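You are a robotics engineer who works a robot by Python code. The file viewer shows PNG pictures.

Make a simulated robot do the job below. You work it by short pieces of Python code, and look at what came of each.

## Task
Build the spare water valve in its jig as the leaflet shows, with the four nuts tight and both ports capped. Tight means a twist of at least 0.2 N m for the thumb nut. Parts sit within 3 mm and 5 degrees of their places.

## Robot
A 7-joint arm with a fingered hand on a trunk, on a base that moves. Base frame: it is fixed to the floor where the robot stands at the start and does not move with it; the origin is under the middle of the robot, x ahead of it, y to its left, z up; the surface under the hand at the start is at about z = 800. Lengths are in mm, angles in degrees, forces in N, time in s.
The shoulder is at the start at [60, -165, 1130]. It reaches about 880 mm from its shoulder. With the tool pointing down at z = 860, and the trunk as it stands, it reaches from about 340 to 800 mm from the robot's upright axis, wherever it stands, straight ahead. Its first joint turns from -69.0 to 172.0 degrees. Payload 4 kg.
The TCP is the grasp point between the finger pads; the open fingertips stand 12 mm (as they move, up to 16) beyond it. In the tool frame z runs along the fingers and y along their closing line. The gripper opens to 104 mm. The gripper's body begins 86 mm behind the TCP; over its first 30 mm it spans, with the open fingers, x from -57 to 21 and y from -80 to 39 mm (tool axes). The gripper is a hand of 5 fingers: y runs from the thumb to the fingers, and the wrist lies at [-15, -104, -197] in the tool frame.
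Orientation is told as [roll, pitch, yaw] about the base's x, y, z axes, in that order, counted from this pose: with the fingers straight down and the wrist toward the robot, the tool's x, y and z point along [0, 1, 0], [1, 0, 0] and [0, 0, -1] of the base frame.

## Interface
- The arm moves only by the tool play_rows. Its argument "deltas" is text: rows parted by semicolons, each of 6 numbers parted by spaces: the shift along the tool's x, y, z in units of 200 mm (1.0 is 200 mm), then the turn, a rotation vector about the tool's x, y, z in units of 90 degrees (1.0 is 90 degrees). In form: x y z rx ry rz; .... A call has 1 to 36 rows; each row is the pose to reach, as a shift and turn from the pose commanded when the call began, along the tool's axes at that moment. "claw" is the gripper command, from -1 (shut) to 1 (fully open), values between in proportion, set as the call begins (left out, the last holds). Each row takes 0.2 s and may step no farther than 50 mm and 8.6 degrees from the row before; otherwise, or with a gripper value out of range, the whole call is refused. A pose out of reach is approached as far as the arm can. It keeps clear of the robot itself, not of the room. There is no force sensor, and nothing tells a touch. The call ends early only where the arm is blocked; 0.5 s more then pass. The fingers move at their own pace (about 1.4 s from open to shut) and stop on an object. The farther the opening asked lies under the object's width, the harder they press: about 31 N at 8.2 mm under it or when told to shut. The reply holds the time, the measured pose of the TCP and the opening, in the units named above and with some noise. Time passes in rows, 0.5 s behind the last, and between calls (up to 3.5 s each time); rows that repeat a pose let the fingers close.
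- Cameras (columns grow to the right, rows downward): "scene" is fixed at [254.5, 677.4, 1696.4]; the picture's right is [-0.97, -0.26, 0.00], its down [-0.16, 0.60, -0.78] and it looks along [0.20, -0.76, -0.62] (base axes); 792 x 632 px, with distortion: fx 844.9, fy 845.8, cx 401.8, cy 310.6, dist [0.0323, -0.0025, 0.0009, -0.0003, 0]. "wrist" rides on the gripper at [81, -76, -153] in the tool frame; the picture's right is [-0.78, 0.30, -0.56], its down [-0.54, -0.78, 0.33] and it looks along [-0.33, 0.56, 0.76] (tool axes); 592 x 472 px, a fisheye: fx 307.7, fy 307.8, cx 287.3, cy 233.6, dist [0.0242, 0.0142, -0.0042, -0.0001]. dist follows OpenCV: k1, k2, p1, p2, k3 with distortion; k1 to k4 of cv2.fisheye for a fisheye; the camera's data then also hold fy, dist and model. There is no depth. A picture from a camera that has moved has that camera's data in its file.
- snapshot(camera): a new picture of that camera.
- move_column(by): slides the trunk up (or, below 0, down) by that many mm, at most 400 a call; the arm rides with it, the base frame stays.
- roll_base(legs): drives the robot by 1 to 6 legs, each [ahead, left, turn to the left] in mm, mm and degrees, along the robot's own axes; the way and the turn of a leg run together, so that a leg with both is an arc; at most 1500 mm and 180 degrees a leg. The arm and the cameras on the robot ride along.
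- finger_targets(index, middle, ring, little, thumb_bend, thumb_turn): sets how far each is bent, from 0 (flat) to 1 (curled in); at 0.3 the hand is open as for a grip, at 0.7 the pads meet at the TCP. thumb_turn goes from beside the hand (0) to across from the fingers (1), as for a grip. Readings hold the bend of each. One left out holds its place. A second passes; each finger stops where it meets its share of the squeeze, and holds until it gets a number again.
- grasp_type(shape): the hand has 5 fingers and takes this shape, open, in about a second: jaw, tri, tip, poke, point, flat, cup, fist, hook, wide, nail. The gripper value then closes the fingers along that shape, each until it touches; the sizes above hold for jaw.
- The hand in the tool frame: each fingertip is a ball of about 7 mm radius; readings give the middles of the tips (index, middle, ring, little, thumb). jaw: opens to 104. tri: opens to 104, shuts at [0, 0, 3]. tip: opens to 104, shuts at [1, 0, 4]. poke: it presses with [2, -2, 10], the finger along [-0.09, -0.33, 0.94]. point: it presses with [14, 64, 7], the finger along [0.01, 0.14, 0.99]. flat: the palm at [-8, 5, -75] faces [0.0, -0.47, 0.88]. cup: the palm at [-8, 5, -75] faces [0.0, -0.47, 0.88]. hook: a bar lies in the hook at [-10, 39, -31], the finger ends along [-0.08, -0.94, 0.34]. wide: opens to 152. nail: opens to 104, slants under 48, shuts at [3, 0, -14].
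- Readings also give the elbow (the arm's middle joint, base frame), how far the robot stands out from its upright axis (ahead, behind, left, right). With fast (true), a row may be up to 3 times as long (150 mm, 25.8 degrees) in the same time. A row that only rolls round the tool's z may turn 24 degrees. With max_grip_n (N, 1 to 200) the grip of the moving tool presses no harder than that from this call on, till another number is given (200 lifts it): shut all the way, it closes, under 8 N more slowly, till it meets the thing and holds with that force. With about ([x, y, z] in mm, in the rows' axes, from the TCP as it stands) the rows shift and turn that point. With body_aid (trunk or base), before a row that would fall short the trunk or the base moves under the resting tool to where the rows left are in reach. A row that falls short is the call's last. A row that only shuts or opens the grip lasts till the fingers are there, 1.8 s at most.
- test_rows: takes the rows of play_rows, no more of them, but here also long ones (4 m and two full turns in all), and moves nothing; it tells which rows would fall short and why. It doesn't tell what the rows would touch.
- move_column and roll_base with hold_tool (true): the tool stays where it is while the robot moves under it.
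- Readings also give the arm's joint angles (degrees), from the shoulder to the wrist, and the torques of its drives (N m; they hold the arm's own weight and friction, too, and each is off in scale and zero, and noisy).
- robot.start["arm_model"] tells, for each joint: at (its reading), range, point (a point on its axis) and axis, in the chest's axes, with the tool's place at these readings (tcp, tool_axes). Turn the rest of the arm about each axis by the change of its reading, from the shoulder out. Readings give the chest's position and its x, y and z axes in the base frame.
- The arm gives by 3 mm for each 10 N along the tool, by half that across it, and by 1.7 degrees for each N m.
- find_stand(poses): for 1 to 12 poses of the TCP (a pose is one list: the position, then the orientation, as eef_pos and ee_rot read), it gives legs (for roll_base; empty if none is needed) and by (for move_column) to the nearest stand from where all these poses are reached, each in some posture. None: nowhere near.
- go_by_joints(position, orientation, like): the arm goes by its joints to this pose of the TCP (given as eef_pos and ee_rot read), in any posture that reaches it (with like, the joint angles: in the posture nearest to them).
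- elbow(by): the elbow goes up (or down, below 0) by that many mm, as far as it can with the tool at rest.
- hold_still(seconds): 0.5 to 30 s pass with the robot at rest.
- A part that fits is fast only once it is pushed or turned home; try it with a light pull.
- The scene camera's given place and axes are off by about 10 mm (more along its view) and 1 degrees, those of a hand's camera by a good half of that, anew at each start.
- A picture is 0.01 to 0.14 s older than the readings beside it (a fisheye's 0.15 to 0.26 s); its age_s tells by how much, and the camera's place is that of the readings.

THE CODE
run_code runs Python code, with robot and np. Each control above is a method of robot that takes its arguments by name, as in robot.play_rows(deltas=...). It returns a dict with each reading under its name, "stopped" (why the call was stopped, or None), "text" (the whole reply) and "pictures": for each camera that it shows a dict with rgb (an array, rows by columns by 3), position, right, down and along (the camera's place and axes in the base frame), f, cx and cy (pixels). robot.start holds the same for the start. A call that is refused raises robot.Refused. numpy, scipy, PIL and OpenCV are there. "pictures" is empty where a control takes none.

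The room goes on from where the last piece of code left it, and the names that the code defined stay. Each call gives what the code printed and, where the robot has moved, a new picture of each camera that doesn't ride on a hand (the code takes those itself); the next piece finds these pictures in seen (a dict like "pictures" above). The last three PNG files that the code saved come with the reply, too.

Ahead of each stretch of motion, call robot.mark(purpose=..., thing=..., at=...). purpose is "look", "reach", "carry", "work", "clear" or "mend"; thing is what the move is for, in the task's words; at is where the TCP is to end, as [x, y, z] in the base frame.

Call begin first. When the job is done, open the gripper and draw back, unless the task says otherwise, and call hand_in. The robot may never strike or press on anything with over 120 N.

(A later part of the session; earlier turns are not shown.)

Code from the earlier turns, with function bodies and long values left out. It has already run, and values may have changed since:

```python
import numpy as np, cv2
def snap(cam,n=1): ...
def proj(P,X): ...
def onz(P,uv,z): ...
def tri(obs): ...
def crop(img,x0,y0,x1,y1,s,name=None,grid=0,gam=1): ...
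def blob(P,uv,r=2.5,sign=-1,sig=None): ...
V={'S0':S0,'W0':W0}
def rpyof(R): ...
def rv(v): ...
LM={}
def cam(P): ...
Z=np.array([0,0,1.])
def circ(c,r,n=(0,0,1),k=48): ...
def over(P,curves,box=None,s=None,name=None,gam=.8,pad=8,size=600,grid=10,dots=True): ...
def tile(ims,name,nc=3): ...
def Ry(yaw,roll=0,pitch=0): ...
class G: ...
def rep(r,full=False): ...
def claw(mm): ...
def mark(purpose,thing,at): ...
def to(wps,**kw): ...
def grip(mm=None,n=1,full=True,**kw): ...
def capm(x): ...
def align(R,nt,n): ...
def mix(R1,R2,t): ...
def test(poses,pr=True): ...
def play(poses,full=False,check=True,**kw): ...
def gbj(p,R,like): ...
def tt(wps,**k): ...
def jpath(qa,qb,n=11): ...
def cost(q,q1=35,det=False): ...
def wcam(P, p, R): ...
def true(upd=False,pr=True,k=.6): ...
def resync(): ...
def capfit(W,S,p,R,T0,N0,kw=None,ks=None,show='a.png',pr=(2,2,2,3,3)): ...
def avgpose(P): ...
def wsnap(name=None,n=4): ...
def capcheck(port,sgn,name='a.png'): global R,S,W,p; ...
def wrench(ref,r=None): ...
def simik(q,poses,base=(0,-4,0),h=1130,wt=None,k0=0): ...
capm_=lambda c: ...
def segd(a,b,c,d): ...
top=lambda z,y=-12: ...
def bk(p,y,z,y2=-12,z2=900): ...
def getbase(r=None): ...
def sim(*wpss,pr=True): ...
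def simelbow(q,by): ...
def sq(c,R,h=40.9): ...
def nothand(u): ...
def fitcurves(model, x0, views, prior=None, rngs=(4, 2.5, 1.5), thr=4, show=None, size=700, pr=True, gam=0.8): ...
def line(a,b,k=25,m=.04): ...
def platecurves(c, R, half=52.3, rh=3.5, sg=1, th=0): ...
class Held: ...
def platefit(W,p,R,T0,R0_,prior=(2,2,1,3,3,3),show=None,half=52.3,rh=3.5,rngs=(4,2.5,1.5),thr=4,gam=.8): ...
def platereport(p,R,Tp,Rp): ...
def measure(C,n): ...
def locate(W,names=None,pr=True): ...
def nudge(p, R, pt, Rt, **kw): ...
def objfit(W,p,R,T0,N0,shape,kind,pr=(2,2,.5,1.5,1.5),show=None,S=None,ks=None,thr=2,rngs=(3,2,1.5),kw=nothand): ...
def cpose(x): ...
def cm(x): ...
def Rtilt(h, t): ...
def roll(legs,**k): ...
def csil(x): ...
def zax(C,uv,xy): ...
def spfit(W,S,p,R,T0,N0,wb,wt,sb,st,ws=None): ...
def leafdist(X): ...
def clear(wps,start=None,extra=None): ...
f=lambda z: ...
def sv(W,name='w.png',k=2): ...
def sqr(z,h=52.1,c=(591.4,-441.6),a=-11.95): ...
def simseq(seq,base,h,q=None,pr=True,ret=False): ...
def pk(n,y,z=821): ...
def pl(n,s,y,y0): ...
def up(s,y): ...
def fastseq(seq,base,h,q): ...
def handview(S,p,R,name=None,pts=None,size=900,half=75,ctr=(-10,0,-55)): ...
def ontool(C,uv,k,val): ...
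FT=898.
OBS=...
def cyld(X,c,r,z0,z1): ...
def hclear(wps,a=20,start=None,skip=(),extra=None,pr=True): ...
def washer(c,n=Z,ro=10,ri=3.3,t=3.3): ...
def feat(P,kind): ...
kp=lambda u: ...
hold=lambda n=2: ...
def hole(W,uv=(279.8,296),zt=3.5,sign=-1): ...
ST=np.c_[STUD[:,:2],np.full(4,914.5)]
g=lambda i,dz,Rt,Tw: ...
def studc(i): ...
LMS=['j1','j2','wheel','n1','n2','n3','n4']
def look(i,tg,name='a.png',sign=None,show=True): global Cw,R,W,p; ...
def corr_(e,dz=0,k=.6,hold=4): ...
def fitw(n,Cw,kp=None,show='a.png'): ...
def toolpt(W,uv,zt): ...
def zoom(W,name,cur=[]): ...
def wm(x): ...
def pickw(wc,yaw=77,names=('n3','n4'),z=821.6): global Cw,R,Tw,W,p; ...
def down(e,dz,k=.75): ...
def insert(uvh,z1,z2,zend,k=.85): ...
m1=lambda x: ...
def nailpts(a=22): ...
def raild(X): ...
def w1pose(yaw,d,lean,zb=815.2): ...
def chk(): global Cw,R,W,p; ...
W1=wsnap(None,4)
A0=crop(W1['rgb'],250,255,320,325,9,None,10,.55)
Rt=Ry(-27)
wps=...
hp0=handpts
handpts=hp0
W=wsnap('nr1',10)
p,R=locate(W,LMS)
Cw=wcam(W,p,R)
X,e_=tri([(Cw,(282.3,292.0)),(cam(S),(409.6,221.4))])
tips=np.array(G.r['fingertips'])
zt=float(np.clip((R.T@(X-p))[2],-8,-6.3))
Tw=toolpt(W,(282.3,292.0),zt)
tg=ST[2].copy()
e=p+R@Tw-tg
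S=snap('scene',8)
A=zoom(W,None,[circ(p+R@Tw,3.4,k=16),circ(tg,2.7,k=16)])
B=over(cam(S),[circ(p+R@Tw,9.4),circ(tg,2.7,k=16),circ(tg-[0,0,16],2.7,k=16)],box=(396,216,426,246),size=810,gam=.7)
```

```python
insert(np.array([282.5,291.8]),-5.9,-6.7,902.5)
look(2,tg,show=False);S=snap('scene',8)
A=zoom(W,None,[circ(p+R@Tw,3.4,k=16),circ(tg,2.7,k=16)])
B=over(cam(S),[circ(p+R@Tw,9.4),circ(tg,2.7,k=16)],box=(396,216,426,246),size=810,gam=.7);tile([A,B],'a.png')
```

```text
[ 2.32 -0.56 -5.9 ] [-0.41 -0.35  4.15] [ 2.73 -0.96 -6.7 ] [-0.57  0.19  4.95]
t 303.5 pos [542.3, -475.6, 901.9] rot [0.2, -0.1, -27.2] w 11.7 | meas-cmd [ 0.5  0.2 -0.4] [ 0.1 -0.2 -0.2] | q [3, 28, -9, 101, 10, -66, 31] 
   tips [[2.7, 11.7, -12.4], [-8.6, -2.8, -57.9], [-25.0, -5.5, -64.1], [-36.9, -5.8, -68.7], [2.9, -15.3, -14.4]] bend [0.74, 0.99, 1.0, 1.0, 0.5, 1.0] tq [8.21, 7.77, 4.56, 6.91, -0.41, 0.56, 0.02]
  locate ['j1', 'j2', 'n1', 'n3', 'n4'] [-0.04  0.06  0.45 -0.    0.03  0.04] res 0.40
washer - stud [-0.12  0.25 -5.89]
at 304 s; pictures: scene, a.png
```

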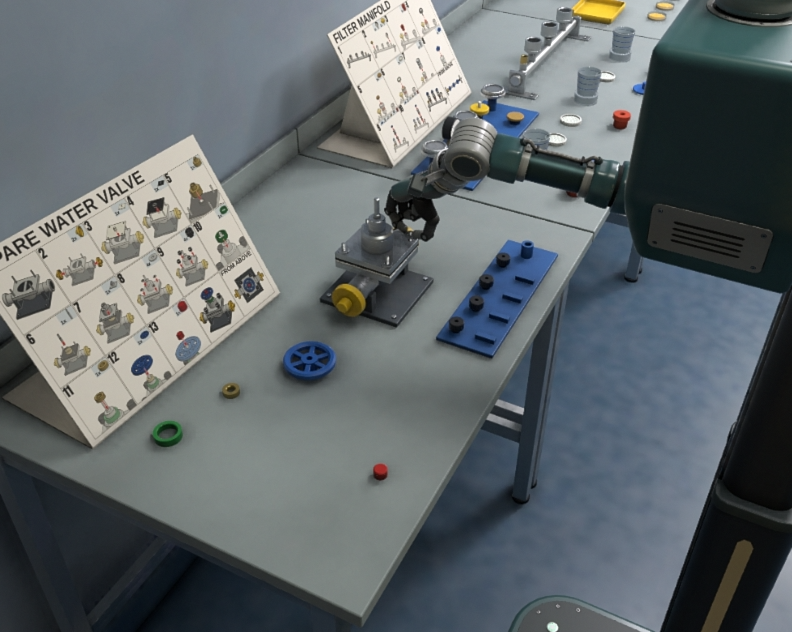

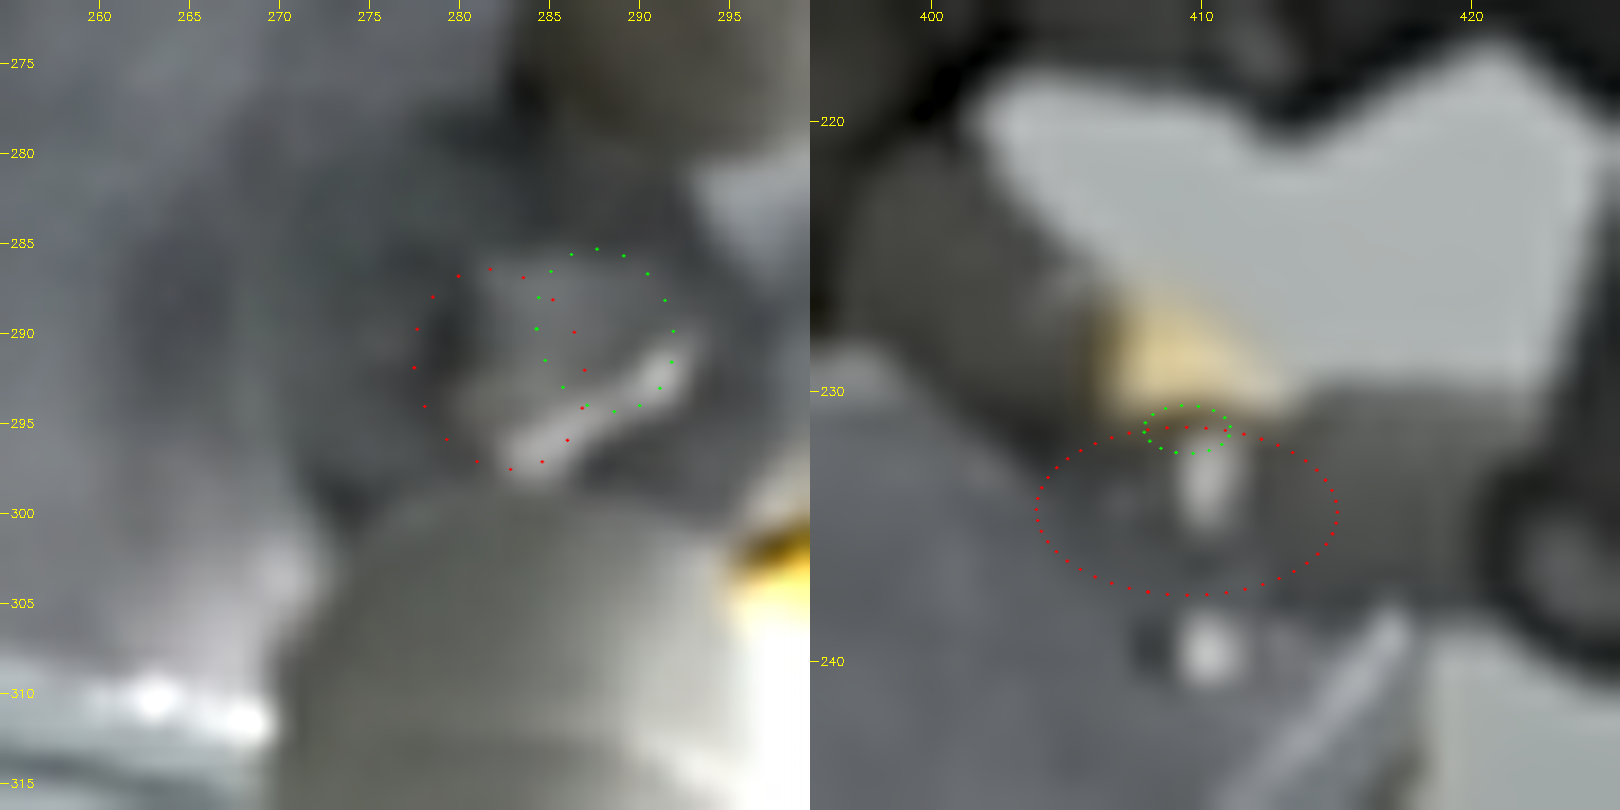

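```python
play([(G.cp-[0,0,z],G.cR) for z in (3,6)])
mark('clear','washer',[542,-476,935])
grip(28,n=1,full=False,max_grip_n=20)
play([(G.cp+[0,0,z],G.cR) for z in (6,20,34,40,40,40,40)],full=True)
W=wsnap('washers',10);S=snap('scene',10);V['S_washers']=S;p,R=locate(W,LMS);Cw=wcam(W,p,R)
A=over(Cw,[circ(np.r_[ST[i][:2],FT+2.3],9.4) for i in range(4)],box=(95,130,305,340),size=1000,gam=.7)
B=over(cam(S),[circ(np.r_[ST[i][:2],FT+2.3],9.4,k=12) for i in range(4)],box=(328,195,428,295),size=900,gam=.7);tile([A,B],'a.png')
```

```text
t 304.2 pos [542.3, -476.4, 896.0] rot [0.1, -0.1, -27.2] w 11.7 | meas-cmd [ 0.5 -0.6 -0.3] [ 0.  -0.1 -0.2] | q [2, 28, -9, 100, 9, -65, 31] 
t 305.7 pos [542.3, -476.1, 896.2] rot [0.1, -0.1, -27.2] w 27.5 | meas-cmd [ 0.5 -0.3 -0.1] [ 0.  -0.1 -0.2] | q [2, 28, -9, 100, 9, -65, 31] 
t 307.3 pos [541.7, -475.2, 935.6] rot [0.1, -0.1, -27.2] w 27.7 | meas-cmd [-0.1  0.6 -0.7] [ 0.  -0.1 -0.2] | q [4, 29, -8, 106, 11, -71, 31] 
   tips [[2.0, 21.7, -13.0], [-9.6, -4.9, -46.9], [-25.2, -7.1, -55.3], [-35.9, -8.6, -61.9], [2.4, -22.8, -13.8]] bend [0.71, 0.93, 0.95, 0.96, 0.5, 1.0] tq [8.22, 7.0, 4.49, 6.8, -0.4, 0.57, 0.04]
  locate ['j1', 'j2', 'n1', 'n2', 'n3', 'n4'] [ 0.8   0.47  0.3   0.02 -0.02  0.02] res 0.54
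at 307 s; pictures: scene, a.png
```

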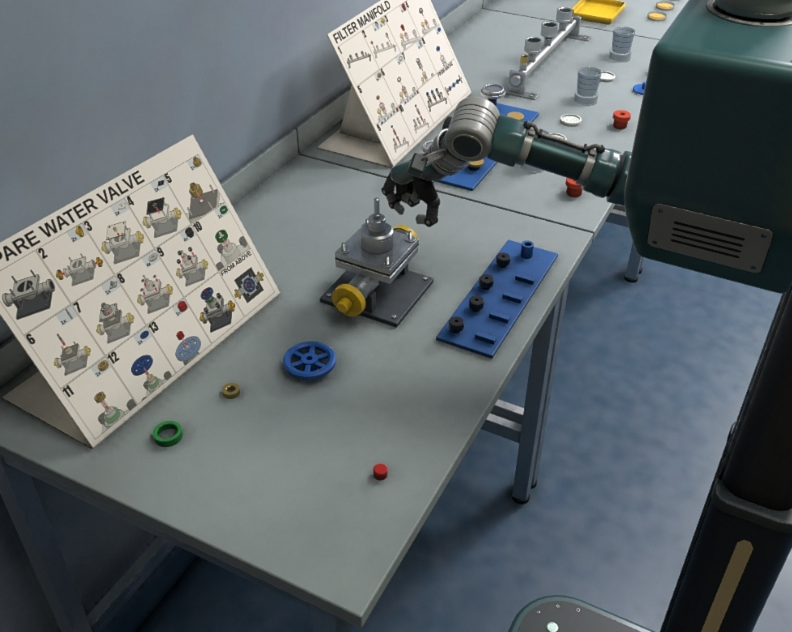

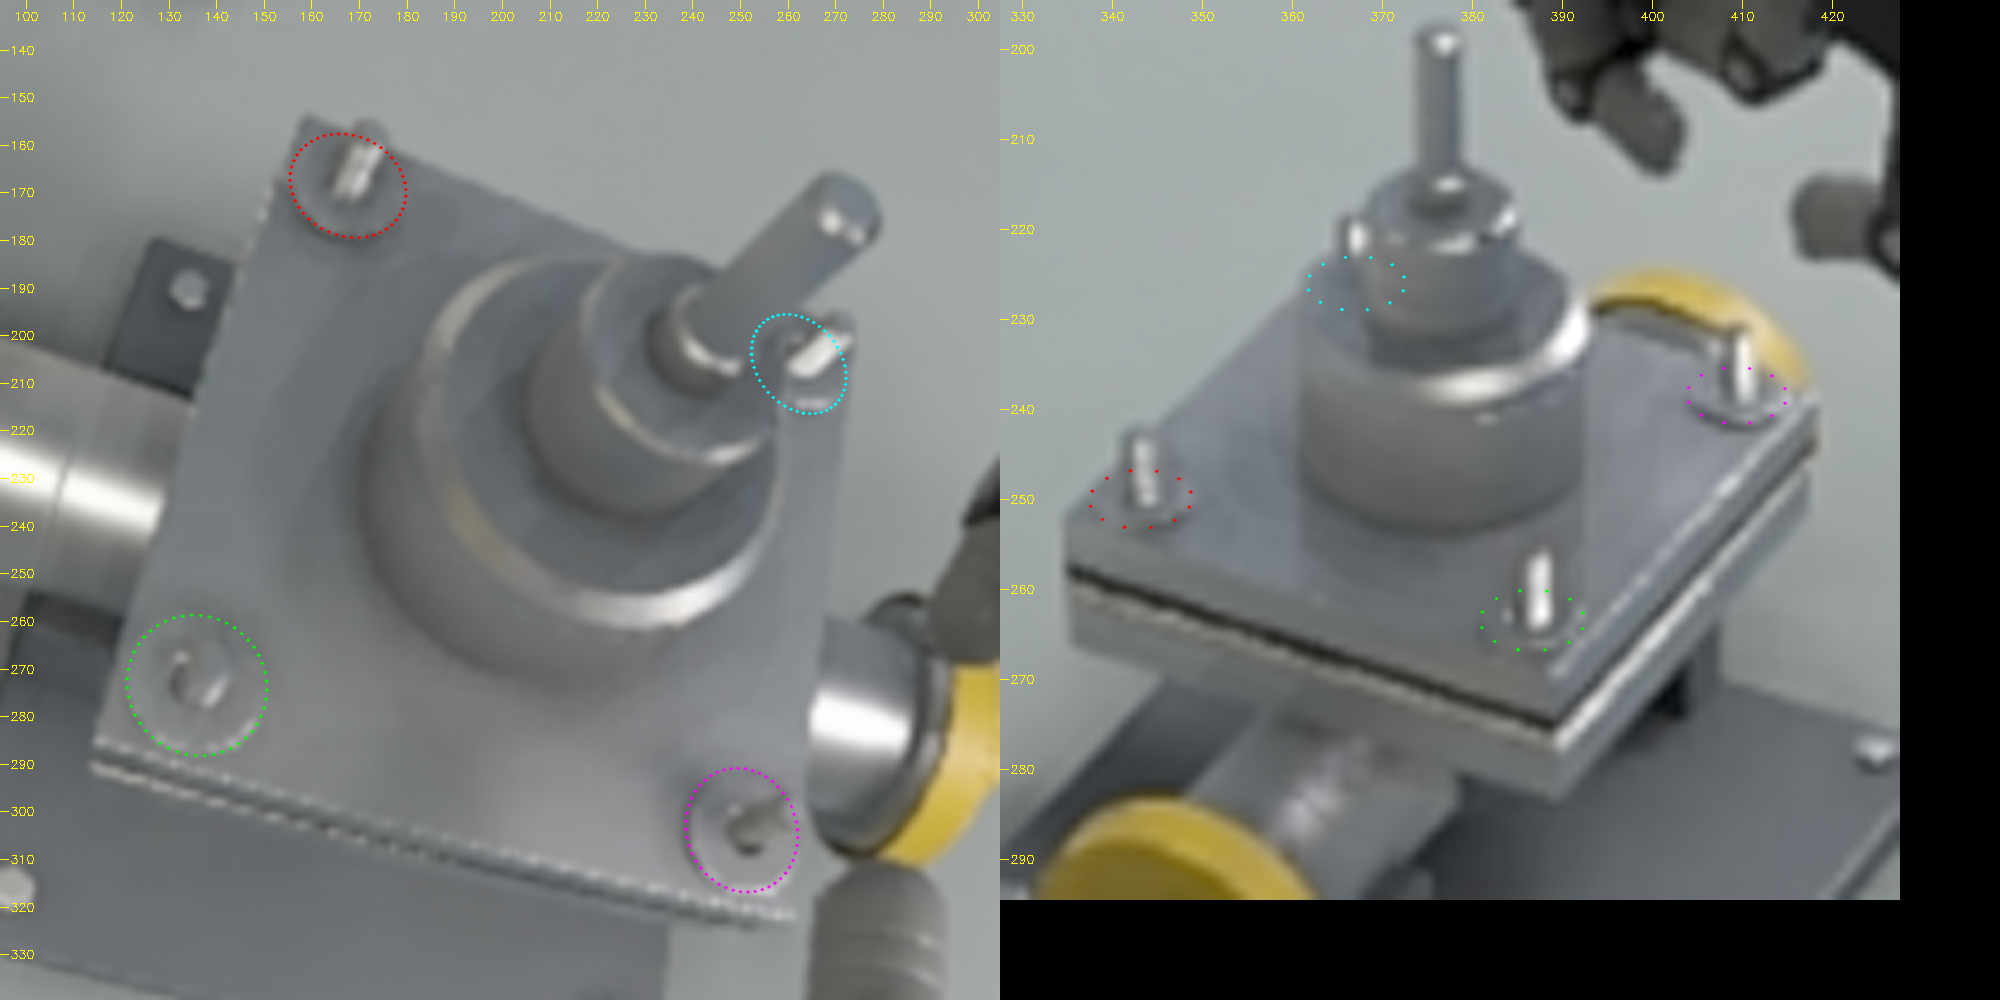

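```python
P_=V['w1a'];Ca=wcam(P_,*locate(P_,['n1'],False));P_=V['w2a'];Cb=wcam(P_,*locate(P_,['n3'],False));Cs=cam(V['S_washers'])
def nutc(c,r=11.3,h=14,rf=8,H=21.2): return [circ(c,r),circ(c-[0,0,h],r),circ(c-[0,0,H],rf),circ(c,2.9,k=16)]
A=over(Ca,nutc(LM['n1']),size=600,gam=.45);B=over(Cb,nutc(LM['n3']),size=600,gam=.45);C_=over(Cs,nutc(LM['n1']),size=600,gam=.45,pad=3)
tile([A,B,C_],'a.png')
def nutpose(i,yaw,lean,top,dep=5):
    Rt=Ry(yaw)@rv([0,lean,0]);return np.r_[ST[i][:2],top-dep]-Rt@np.r_[0,.3,3.4],Rt
def rng(i,lean,a,top,dep=5):
    H,r_,n_=handpts(a);o=[]
    for yaw in range(-180,180,10):
        pt,Rt=nutpose(i,yaw,lean,top,dep);X=pt+H@Rt.T
        o.append(min((cyld(X,*OBS[k])-r_).min() for k in ('dome','dome2','neck','sp','sp2')))
    return np.array(o)
print('alpha ',' '.join('%3d'%((y-33+180)%360-180) for y in range(-180,180,10)))
for lean in (0,-8,-14):
    for a in (16,20):
        print('%3d %2d'%(lean,a),' '.join('%3.0f'%v for v in rng(3,lean,a,921.5)))
print(Ry(0)@rv([0,-10,0]))
```

```text
alpha  147 157 167 177 -173 -163 -153 -143 -133 -123 -113 -103 -93 -83 -73 -63 -53 -43 -33 -23 -13  -3   7  17  27  37  47  57  67  77  87  97 107 117 127 137
  0 16  -0  -4  -1   5   4   5   8  12   8   4   1  -1  -2  -2  -1   2   5   9  14  18  23  20  17  13   9   5   2   0  -1  -1  -2  -4  -5  -4  -2  -1
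  0 20  -0  -4  -1   5   4   5   8  12   7   2  -1  -4  -5  -4  -3  -0   4   9  14  19  23  21  18  14   9   5   1  -2  -4  -4  -4  -6  -7  -6  -3  -1
 -8 16   6   6  10  13  12  13  15  14  10   6   2  -1  -2  -2  -2   1   4   7  12  16  21  20  16  12   7   3  -0  -2  -3  -2  -2  -3  -4  -2   0   4
 -8 20   6   6  10  13  12  13  15  14   9   4  -0  -3  -5  -5  -4  -2   2   7  12  17  22  22  17  12   7   2  -1  -4  -5  -4  -4  -6  -6  -5  -2   3
-14 16   9  12  15  18  18  19  19  15  11   7   3  -0  -2  -3  -2  -0   2   6  10  15  19  19  15  10   5   1  -2  -3  -4  -3  -3  -3  -3  -1   1   5
-14 20   9  12  15  19  18  19  18  14  10   5   1  -3  -5  -5  -5  -3   1   5  10  15  20  19  16  11   6   1  -3  -5  -6  -5  -5  -6  -5  -3  -0   4
[[ 0.    1.    0.  ]
 [ 0.98  0.   -0.17]
 [-0.17  0.   -0.98]]
at 307 s; pictures: a.png
```

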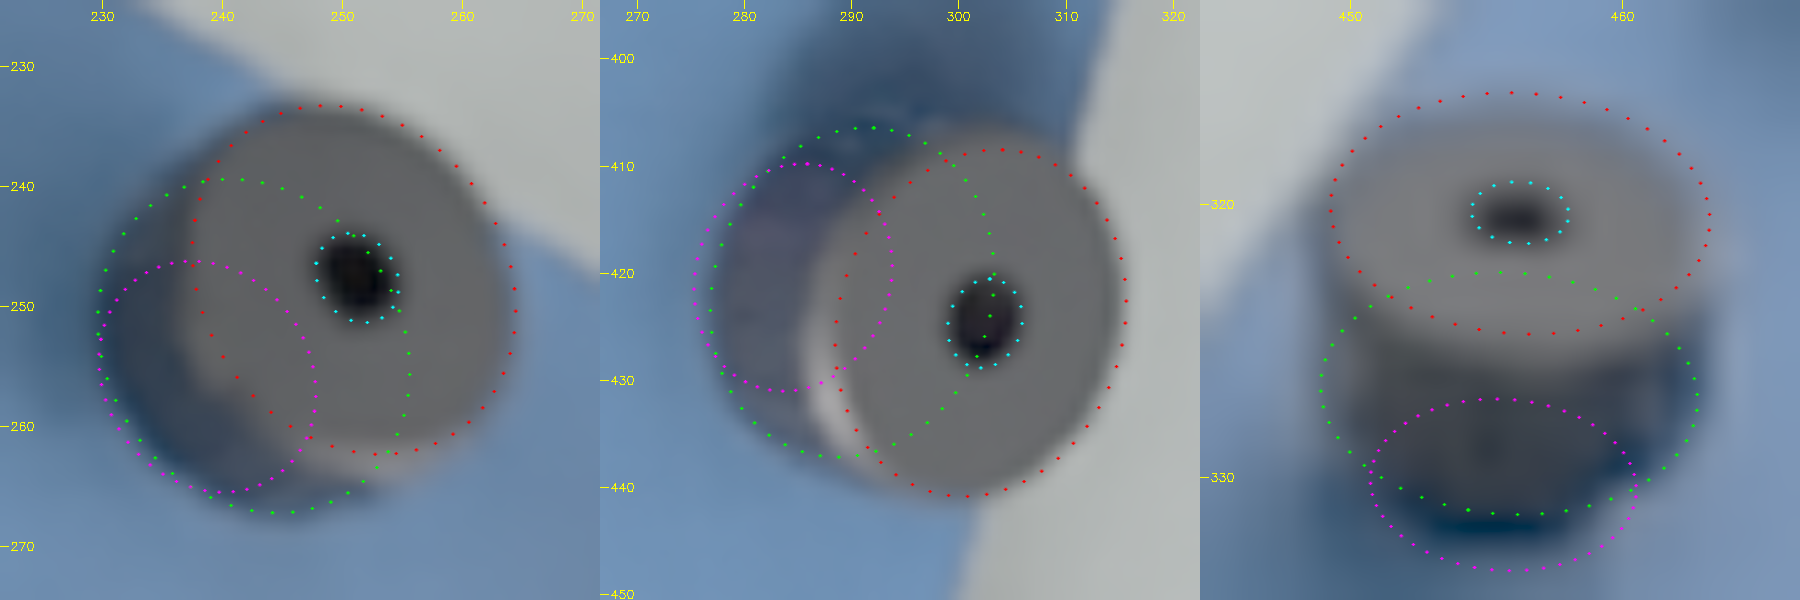

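```python
mark('reach','thumb nut',[410.4,-496.6,825])
G.op=np.zeros(3);G.oR=np.eye(3)
wps=[(np.r_[500,-484,932],Ry(-23)),(np.r_[435,-493,900],Ry(-18))]
wps2=[(np.r_[LM['n3'][:2],878],Ry(-16)),(np.r_[LM['n3'][:2],852],Ry(-16))]
hclear([wps[1]],a=59,start=(wps[1][0]+[0,0,1],wps[1][1]));sim(wps,wps2)
to(wps,v=35,w=7.5)
r=robot.grasp_type(shape='tri');rep(r)
to(wps2,v=18,w=8,hold=3,claw=claw(34),max_grip_n=20,full=True)
W=wsnap('n3a',8);p,R=locate(W,['n1','n2','n3','n4','j1','j2']);Cw=wcam(W,p,R);print(p,rpyof(R))
def nutc(c,n=Z): return [circ(c-2*n,12,n),circ(c-13*n,12,n),circ(c-21*n,7.7,n),circ(c,2.8,n,k=16)]
over(Cw,nutc(LM['n3']),size=800,gam=.5,name='a.png',pad=20);
```

```text
clearance [(np.float64(46.1), 'NR', 'ix', [435, -493, 900]), (np.float64(65.1), 'n3', 'th', [435, -493, 900]), (np.float64(72.9), 'n2', 'th', [435, -493, 900])]
  0      [-19, 38, 1, 112, 23, -55, 24] margin j4 32  elbz 1089 sp 235 elb [11, -469, 1117]
  1      [-23, 37, 0, 107, 23, -45, 20] margin j4 33  elbz 1119 sp 294 elb [-6, -461, 1119]
t 308.7 pos [435.9, -493.0, 898.9] rot [0.2, -0.2, -18.3] w 27.7 | meas-cmd [ 0.9  0.  -1.1] [ 0.1 -0.3 -0.3] | q [-19, 38, 1, 113, 22, -55, 25] 
t 309.6 pos [436.3, -493.3, 899.3] rot [0.2, -0.1, -18.4] w 99.9 | meas-cmd [ 1.3 -0.3 -0.7] [ 0.2 -0.2 -0.4] | q [-19, 38, 1, 113, 22, -55, 25] 
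t 311.6 pos [411.5, -495.6, 851.2] rot [0.0, -0.3, -16.2] w 32.7 | meas-cmd [ 1.1  1.  -0.8] [-0.1 -0.3 -0.2] | q [-23, 37, 0, 107, 21, -46, 21] 
   tips [[7.7, 24.3, 3.5], [-9.1, 24.1, 4.1], [-25.2, -7.1, -55.3], [-36.3, -8.3, -61.9], [0.2, -25.6, 3.3]] bend [0.57, 0.57, 0.95, 0.96, 0.58, 1.0] tq [2.52, 8.98, 4.48, 6.4, -0.22, 0.6, -0.02]
  locate ['n1', 'n2', 'j1', 'j2'] [ 0.27  0.06  0.49  0.02 -0.02  0.02] res 0.66
[ 411.72 -495.39  852.01] [ -0.04  -0.22 -16.19]
at 312 s; pictures: scene, a.png
```

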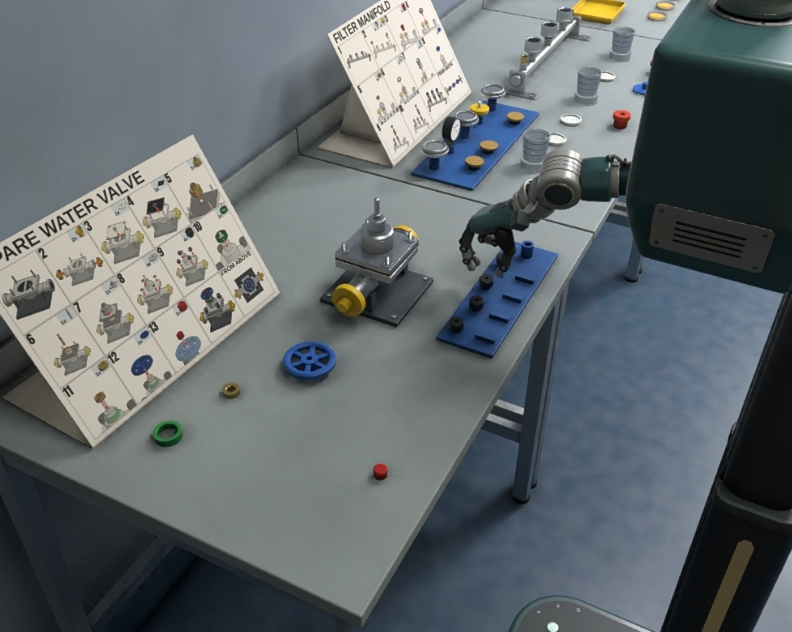

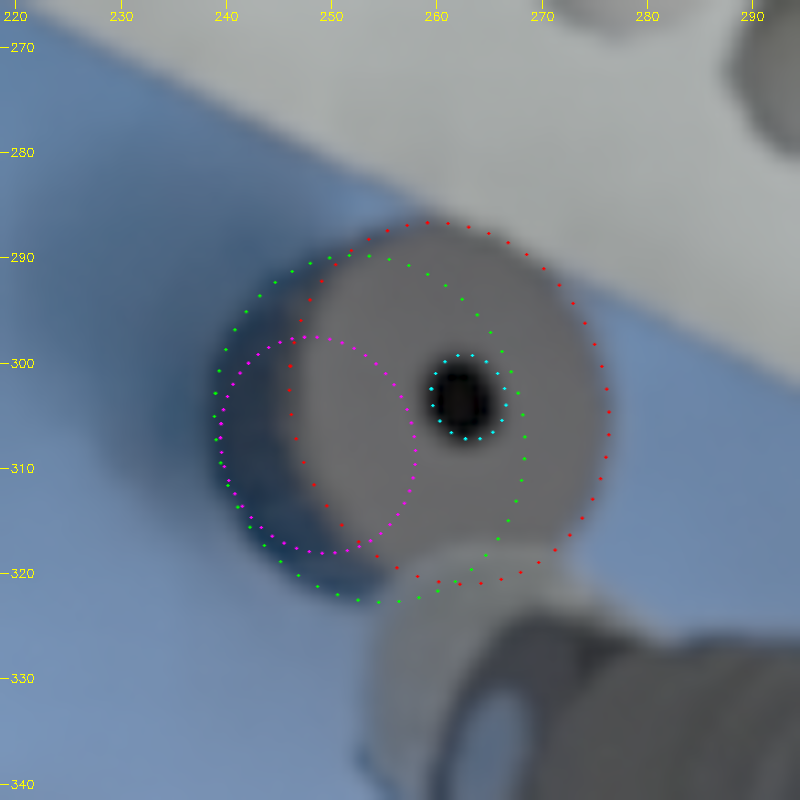

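```python
def nuthole(Cw,guess,z=828.5):
    u=blob(Cw,proj(Cw,guess)[0],3.8,-1);return onz(Cw,u,z)[0],u
def picknut(n,yaw,lean=0,names=('n1','n2','n3','n4','j1','j2')):
    global W,p,R,Cw,Tn,Nn
    c,u=nuthole(Cw,LM[n]);print('nut',c-LM[n])
    Rt=Ry(yaw)@rv([0,lean,0]);pt=np.r_[c[:2],821.6]-Rt@np.r_[-.2,.4,3.4]
    G.op=p-G.cp; G.oR=R@G.cR.T
    to([(pt+[0,0,14],Rt),(pt,Rt)],v=9,hold=3)
    W=wsnap(None,4);p,R=locate(W,[k for k in names if k!=n]);Cw=wcam(W,p,R);c2,u=nuthole(Cw,c);e=p-pt-(c2-c);print('err',np.round(e,1))
    if np.abs(e[:2]).max()>1.6 or abs(e[2])>1.5: play([(G.cp-e*[.6,.6,.8],G.cR)]*2)
    grip(16,n=3,max_grip_n=7)
    W=wsnap(None,4);p,R=locate(W,[k for k in names if k!=n]);Cw=wcam(W,p,R);c3,u=nuthole(Cw,c2);Tn=R.T@(c3-p);Nn=R.T@Z;print('moved',np.round(c3-c2,1),'in hand',Tn,u)
    over(Cw,nutc(c3),size=700,gam=.5,name='a.png',pad=14)
picknut('n3',-16)
```

```text
nut [-0.37  0.53 -0.02]
t 313.3 pos [409.8, -497.1, 824.2] rot [-0.1, -0.1, -15.9] w 33.7 | meas-cmd [ 1.5 -0.1 -0.8] [-0.2 -0.3 -0.1] | q [-22, 36, -2, 102, 21, -41, 20] 
  locate ['n1', 'n2', 'j1', 'j2'] [ 0.57 -0.01  0.43  0.03 -0.   -0.  ] res 0.79
err [ 0.  -0.6 -0.9]
t 314.9 pos [409.6, -497.1, 824.1] rot [-0.1, 0.0, -15.9] w 22.5 | meas-cmd [ 1.3 -0.1 -0.9] [-0.2 -0.2 -0.1] | q [-22, 36, -2, 102, 21, -41, 20] 
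   tips [[7.5, 17.3, 2.8], [-9.1, 17.4, 3.2], [-24.5, -6.7, -62.2], [-36.5, -7.0, -68.1], [0.2, -15.9, 1.8]] bend [0.63, 0.63, 1.0, 1.0, 0.62, 1.0] tq [2.97, 9.02, 4.7, 6.46, -0.17, 0.65, 0.01]
  locate ['n1', 'n2', 'j1', 'j2'] [ 0.5   0.01  0.71  0.02 -0.01  0.01] res 0.81
moved [ 1.6 -1.2  0. ] in hand [-0.33  2.26 -4.23] [285.74 290.31]
at 315 s; pictures: scene, a.png
```

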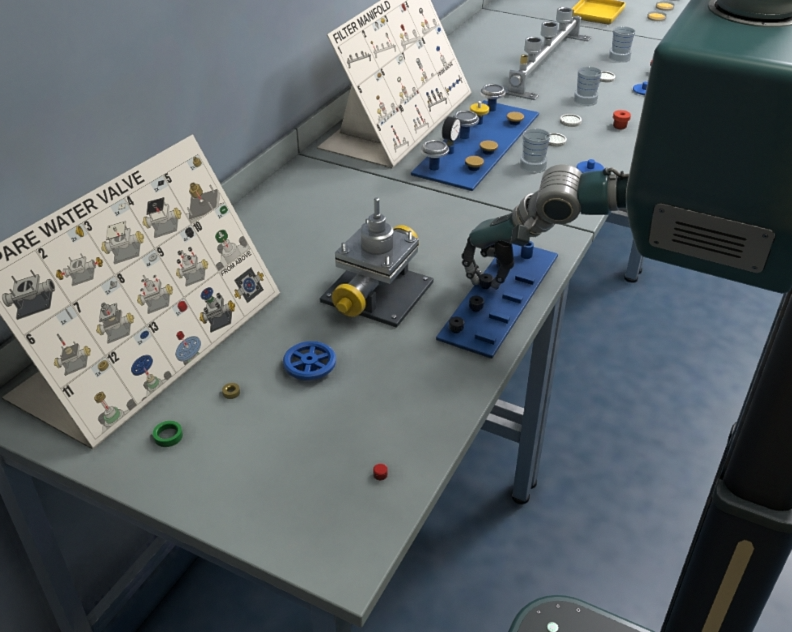

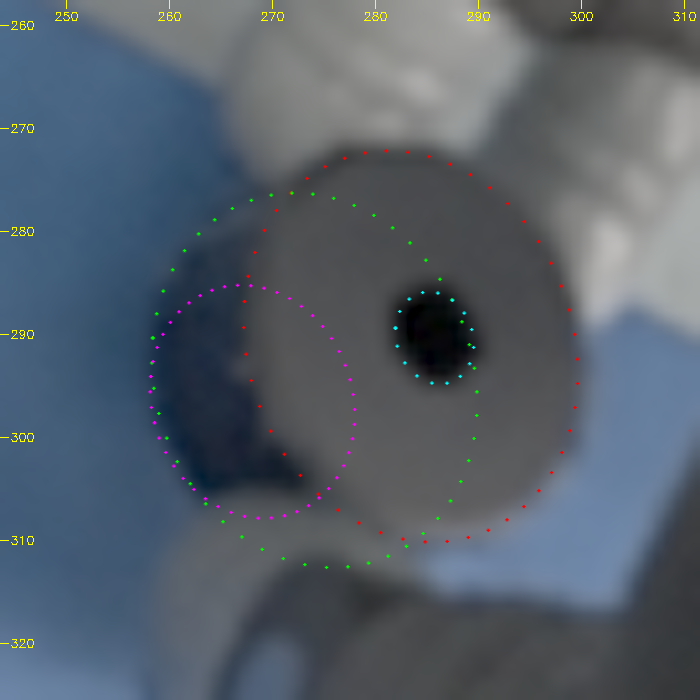

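```python
mark('carry','thumb nut',[543,-473,925])
NH=21.2
def gn(i,dz,Rt): return ST[i]+[0,0,dz]-Rt@(Tn-NH*Nn)
G.op=np.array([.8,0,-.5]);G.oR=np.eye(3)
Rt=Ry(-20)
wps=[(G.cp+G.op+[0,0,28],G.cR),(np.r_[490,-482,950],Ry(-19)),(gn(2,30,Rt)+[-10,-2,0],Rt),(gn(2,24,Rt),Rt),(gn(2,6,Rt),Rt)]
hclear(wps,a=18,skip=('n3',),extra=circ(Tn-NH*Nn,8));sim(wps)
to(wps,v=32,w=7,hold=4,full=True)
def nutlook(i,name='a.png',S_=True):
    global W,p,R,Cw,S
    W=wsnap(None,8);p,R=locate(W,LMS);Cw=wcam(W,p,R);c=p+R@Tn;n=R@Nn
    print('foot - stud',np.round(c-NH*n-ST[i],2),'top z %.1f'%c[2],'axis',np.round(np.degrees(n[:2]),1))
    st=[circ(ST[i],2.7,k=16),circ(np.r_[ST[i][:2],FT+2.3],2.7,k=16)]
    A=over(Cw,nutc(c,n)+st,box=(245,262,310,327),size=850,gam=.55);ims=[A]
    if S_:
        S=snap('scene',8);u=proj(cam(S),c-15*n)[0].astype(int);ims.append(over(cam(S),nutc(c,n)+st,box=(u[0]-17,u[1]-17,u[0]+17,u[1]+17),size=850,gam=.55))
    tile(ims,name)
LMS=['j1','j2','wheel','n1','n2','n4']
nutlook(2)
```

```text
clearance [(np.float64(8.1), 'NR', 'part', [541, -472, 937]), (np.float64(10.1), 'dome', 'ix', [541, -472, 937]), (np.float64(12.2), 'dome2', 'ix', [541, -472, 937])]
  0      [3, 33, -9, 105, 18, -67, 26] margin j4 31  elbz 1091 sp 212 elb [120, -464, 1091]
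t 317.6 pos [541.5, -472.0, 939.4] rot [0.1, 0.0, -20.2] w 22.2 | meas-cmd [1.3 0.  1.4] [ 0.1 -0.  -0.2] | q [3, 33, -9, 106, 18, -68, 26] 
   tips [[7.5, 17.3, 2.8], [-9.1, 17.4, 3.2], [-25.3, -4.2, -65.5], [-37.4, -6.5, -70.4], [0.2, -15.9, 1.8]] bend [0.63, 0.63, 1.0, 1.0, 0.62, 1.0] tq [9.08, 7.96, 5.12, 6.58, -0.28, 0.52, 0.07]
  locate ['j1', 'j2', 'n1', 'n2', 'n4'] [-0.59 -0.37  0.41 -0.    0.05  0.14] res 0.56
foot - stud [-0.54 -0.1   7.27] top z 943.0 axis [ 0. -0.]
at 318 s; pictures: scene, a.png
```

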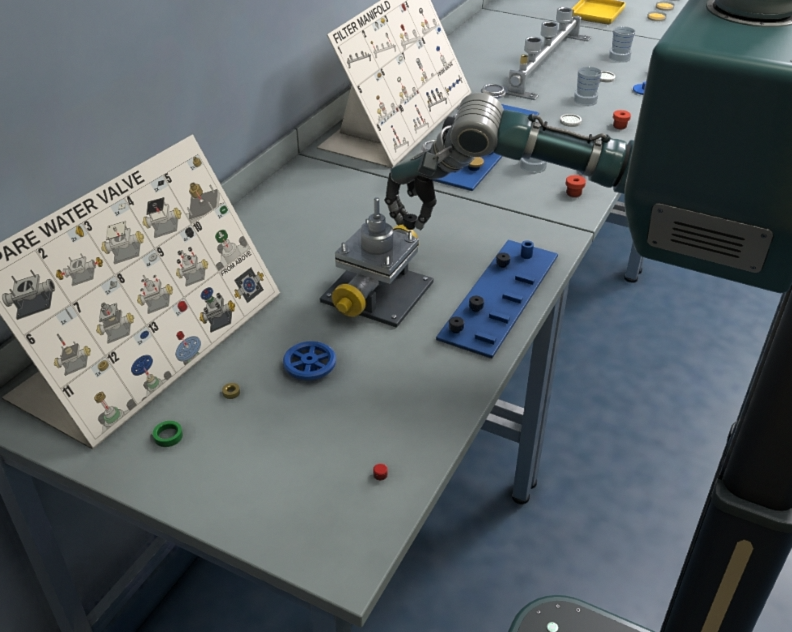

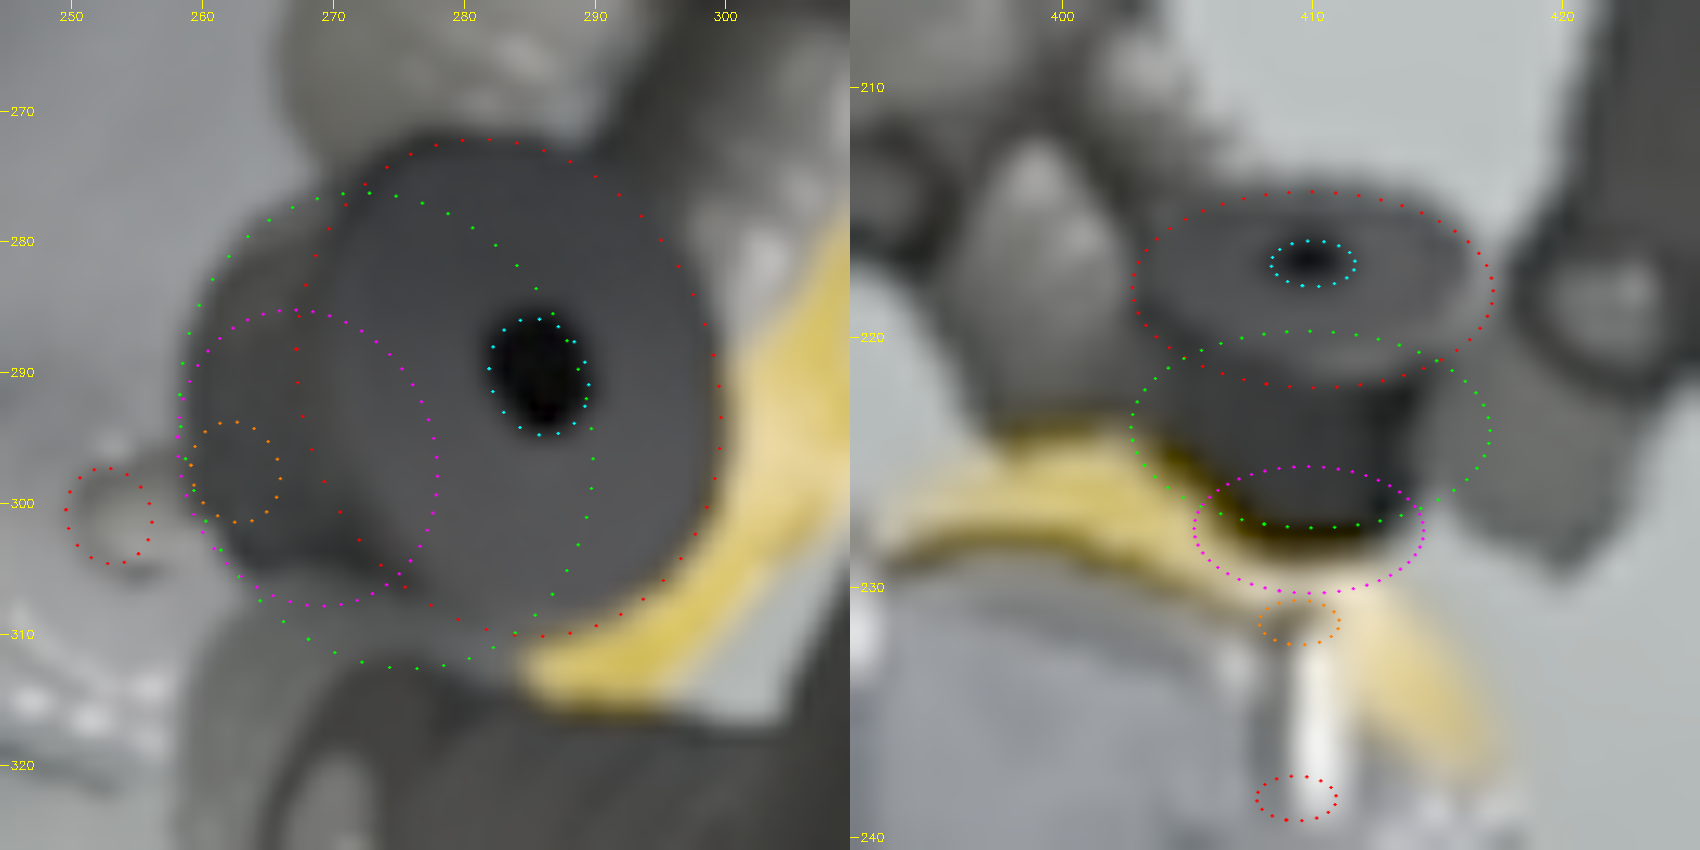

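```python
ref=G.r
e=p+R@(Tn-NH*Nn)-ST[2]
c0=G.cp-np.r_[e[:2]*.8,0]
play([(c0-[0,0,z],G.cR) for z in (2,5,7,9,10.5,11.5,11.5,11.5,11.5,11.5)],full=True);print(wrench(ref))
nutlook(2)
```

```text
t 319.7 pos [539.8, -473.0, 924.5] rot [0.2, 0.0, -20.2] w 22.2 | meas-cmd [-0.8 -1.  -2. ] [ 0.2 -0.1 -0.2] | q [3, 32, -9, 104, 17, -66, 26] 
   tips [[7.5, 17.3, 2.8], [-9.1, 17.4, 3.2], [-25.3, -4.2, -65.5], [-37.4, -6.5, -70.4], [0.2, -15.9, 1.8]] bend [0.63, 0.63, 1.0, 1.0, 0.62, 1.0] tq [8.57, 8.54, 4.81, 6.56, -0.32, 0.56, 0.02]
(array([ 0.2, -0.2, -0.5]), array([-0.01, -0.02,  0.05]))
  locate ['j1', 'j2', 'n1', 'n2', 'n4'] [ 0.76  0.4   0.69  0.02 -0.    0.05] res 0.56
foot - stud [ 0.12 -0.2  -5.68] top z 930.0 axis [-0.1 -0.1]
at 320 s; pictures: scene, a.png
```

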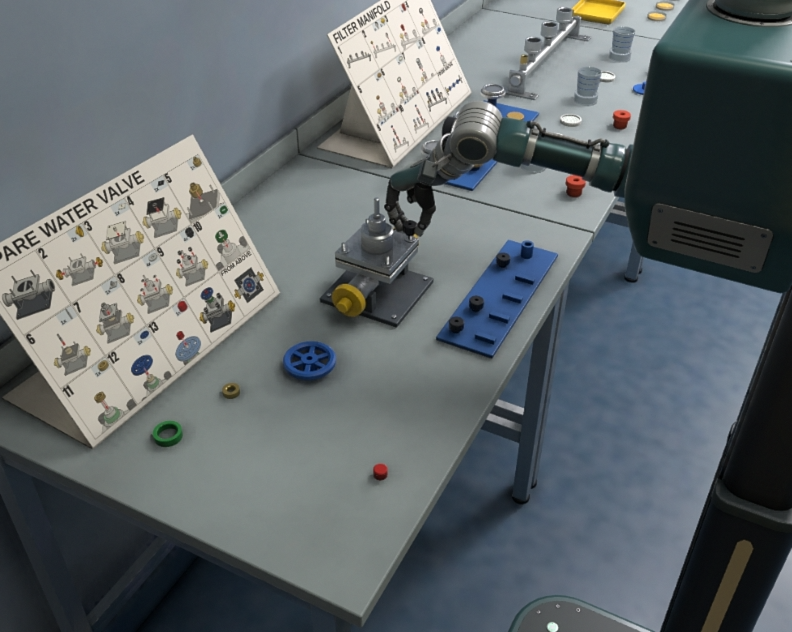

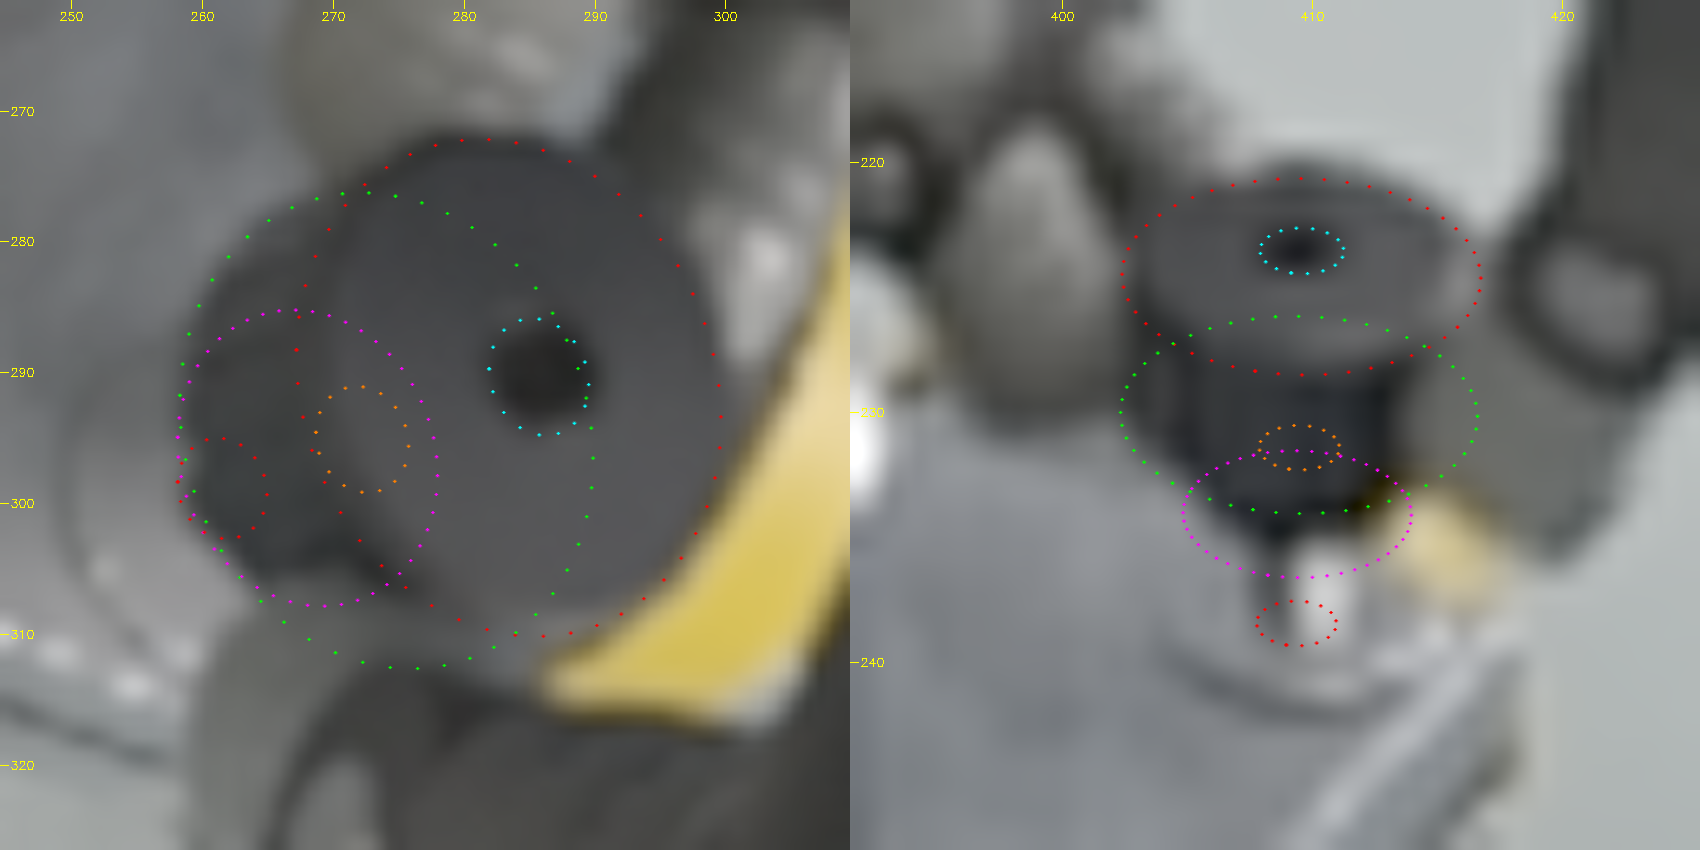

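```python
play([(G.cp-[0,0,z],G.cR) for z in (2,4,5.5,6.5,6.5,6.5,6.5,6.5)],full=True);print(wrench(ref))
nutlook(2)
```

```text
t 321.4 pos [541.7, -472.5, 919.9] rot [0.2, 0.0, -20.4] w 22.6 | meas-cmd [ 1.1 -0.5 -0.1] [ 0.2 -0.1 -0.4] | q [3, 32, -10, 103, 17, -65, 26] 
   tips [[7.5, 17.3, 2.8], [-9.1, 17.4, 3.2], [-25.3, -4.2, -65.5], [-37.4, -6.5, -70.4], [0.2, -15.9, 1.8]] bend [0.63, 0.63, 1.0, 1.0, 0.62, 1.0] tq [8.89, 7.2, 4.82, 6.78, -0.25, 0.76, -0.01]
(array([ 1.4,  0.3, -0.8]), array([-0.04, -0.01,  0.11]))
  locate ['j1', 'j2', 'n1', 'n2'] [ 0.6  -0.21  0.42  0.01 -0.01  0.03] res 0.47
foot - stud [  0.51  -0.18 -11.04] top z 924.7 axis [-0.1 -0.1]
at 321 s; pictures: scene, a.png
```

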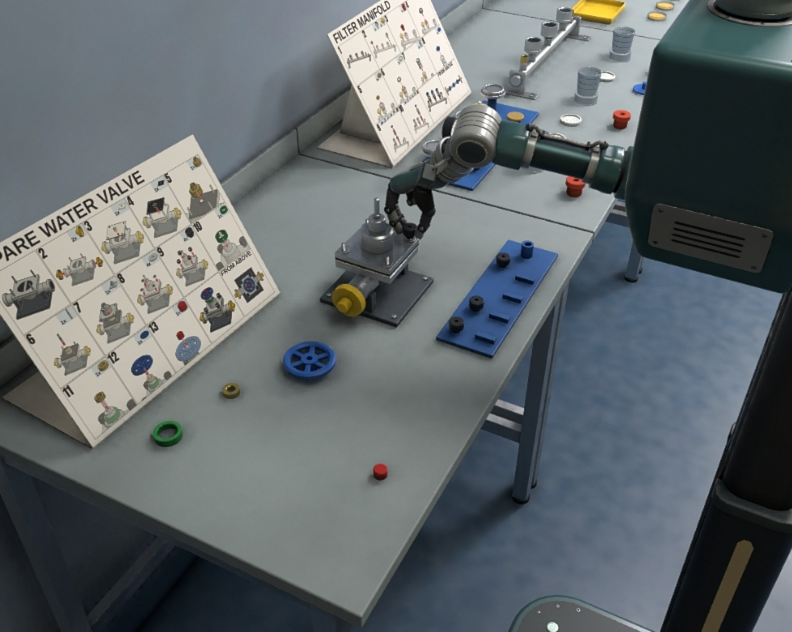

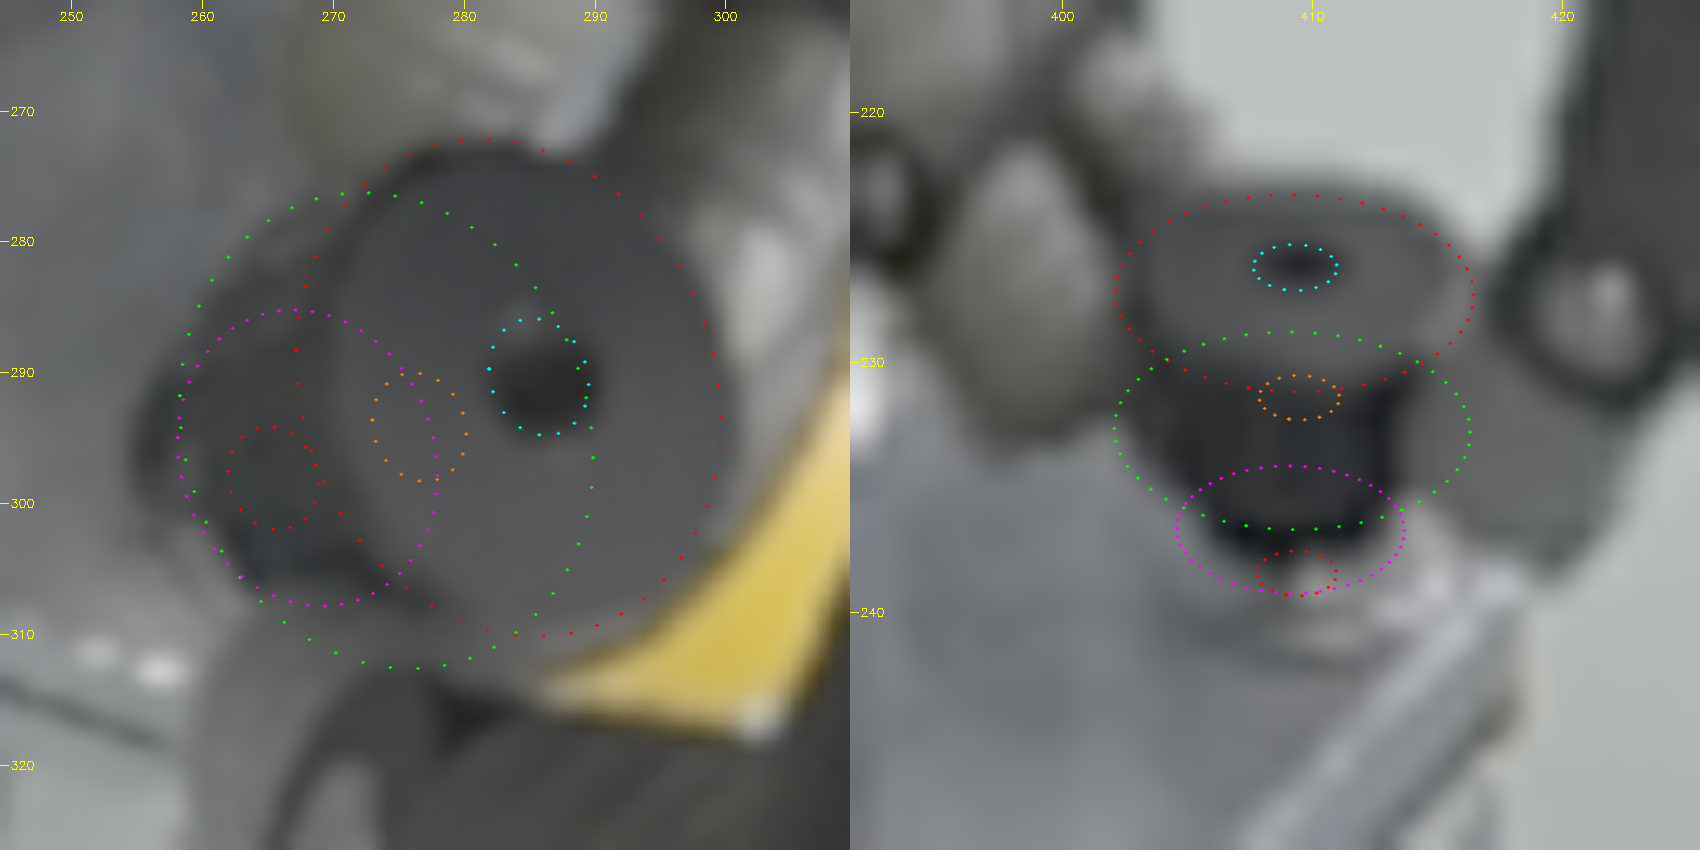

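```python
play([(G.cp+[-.4,.1,-z],G.cR) for z in (1.5,3,3,3,3,3)],full=True);print(wrench(ref))
nutlook(2);print(blob(Cw,(285.8,290.5),3.8,-1))
```

```text
t 322.7 pos [541.2, -471.9, 919.1] rot [0.1, -0.3, -20.3] w 20.0 | meas-cmd [ 1.  -0.   2.1] [-0.  -0.3 -0.3] | q [3, 32, -10, 103, 17, -65, 26] 
   tips [[9.9, 16.9, 4.0], [-9.1, 17.4, 3.2], [-25.3, -4.2, -65.5], [-37.4, -6.5, -70.4], [0.3, -16.5, 2.7]] bend [0.62, 0.63, 1.0, 1.0, 0.63, 1.0] tq [6.58, 7.7, 2.98, 5.05, 0.16, 0.04, -0.01]
(array([-0.3,  1.3, -5.1]), array([-0.  , -0.  ,  0.08]))
  locate ['j1', 'j2', 'n1', 'n2'] [ 0.47  0.22  0.56  0.02 -0.    0.01] res 0.52
foot - stud [  0.41   0.03 -11.96] top z 923.7 axis [-0.2 -0. ]
[287.38 290.64]
at 323 s; pictures: scene, a.png
```

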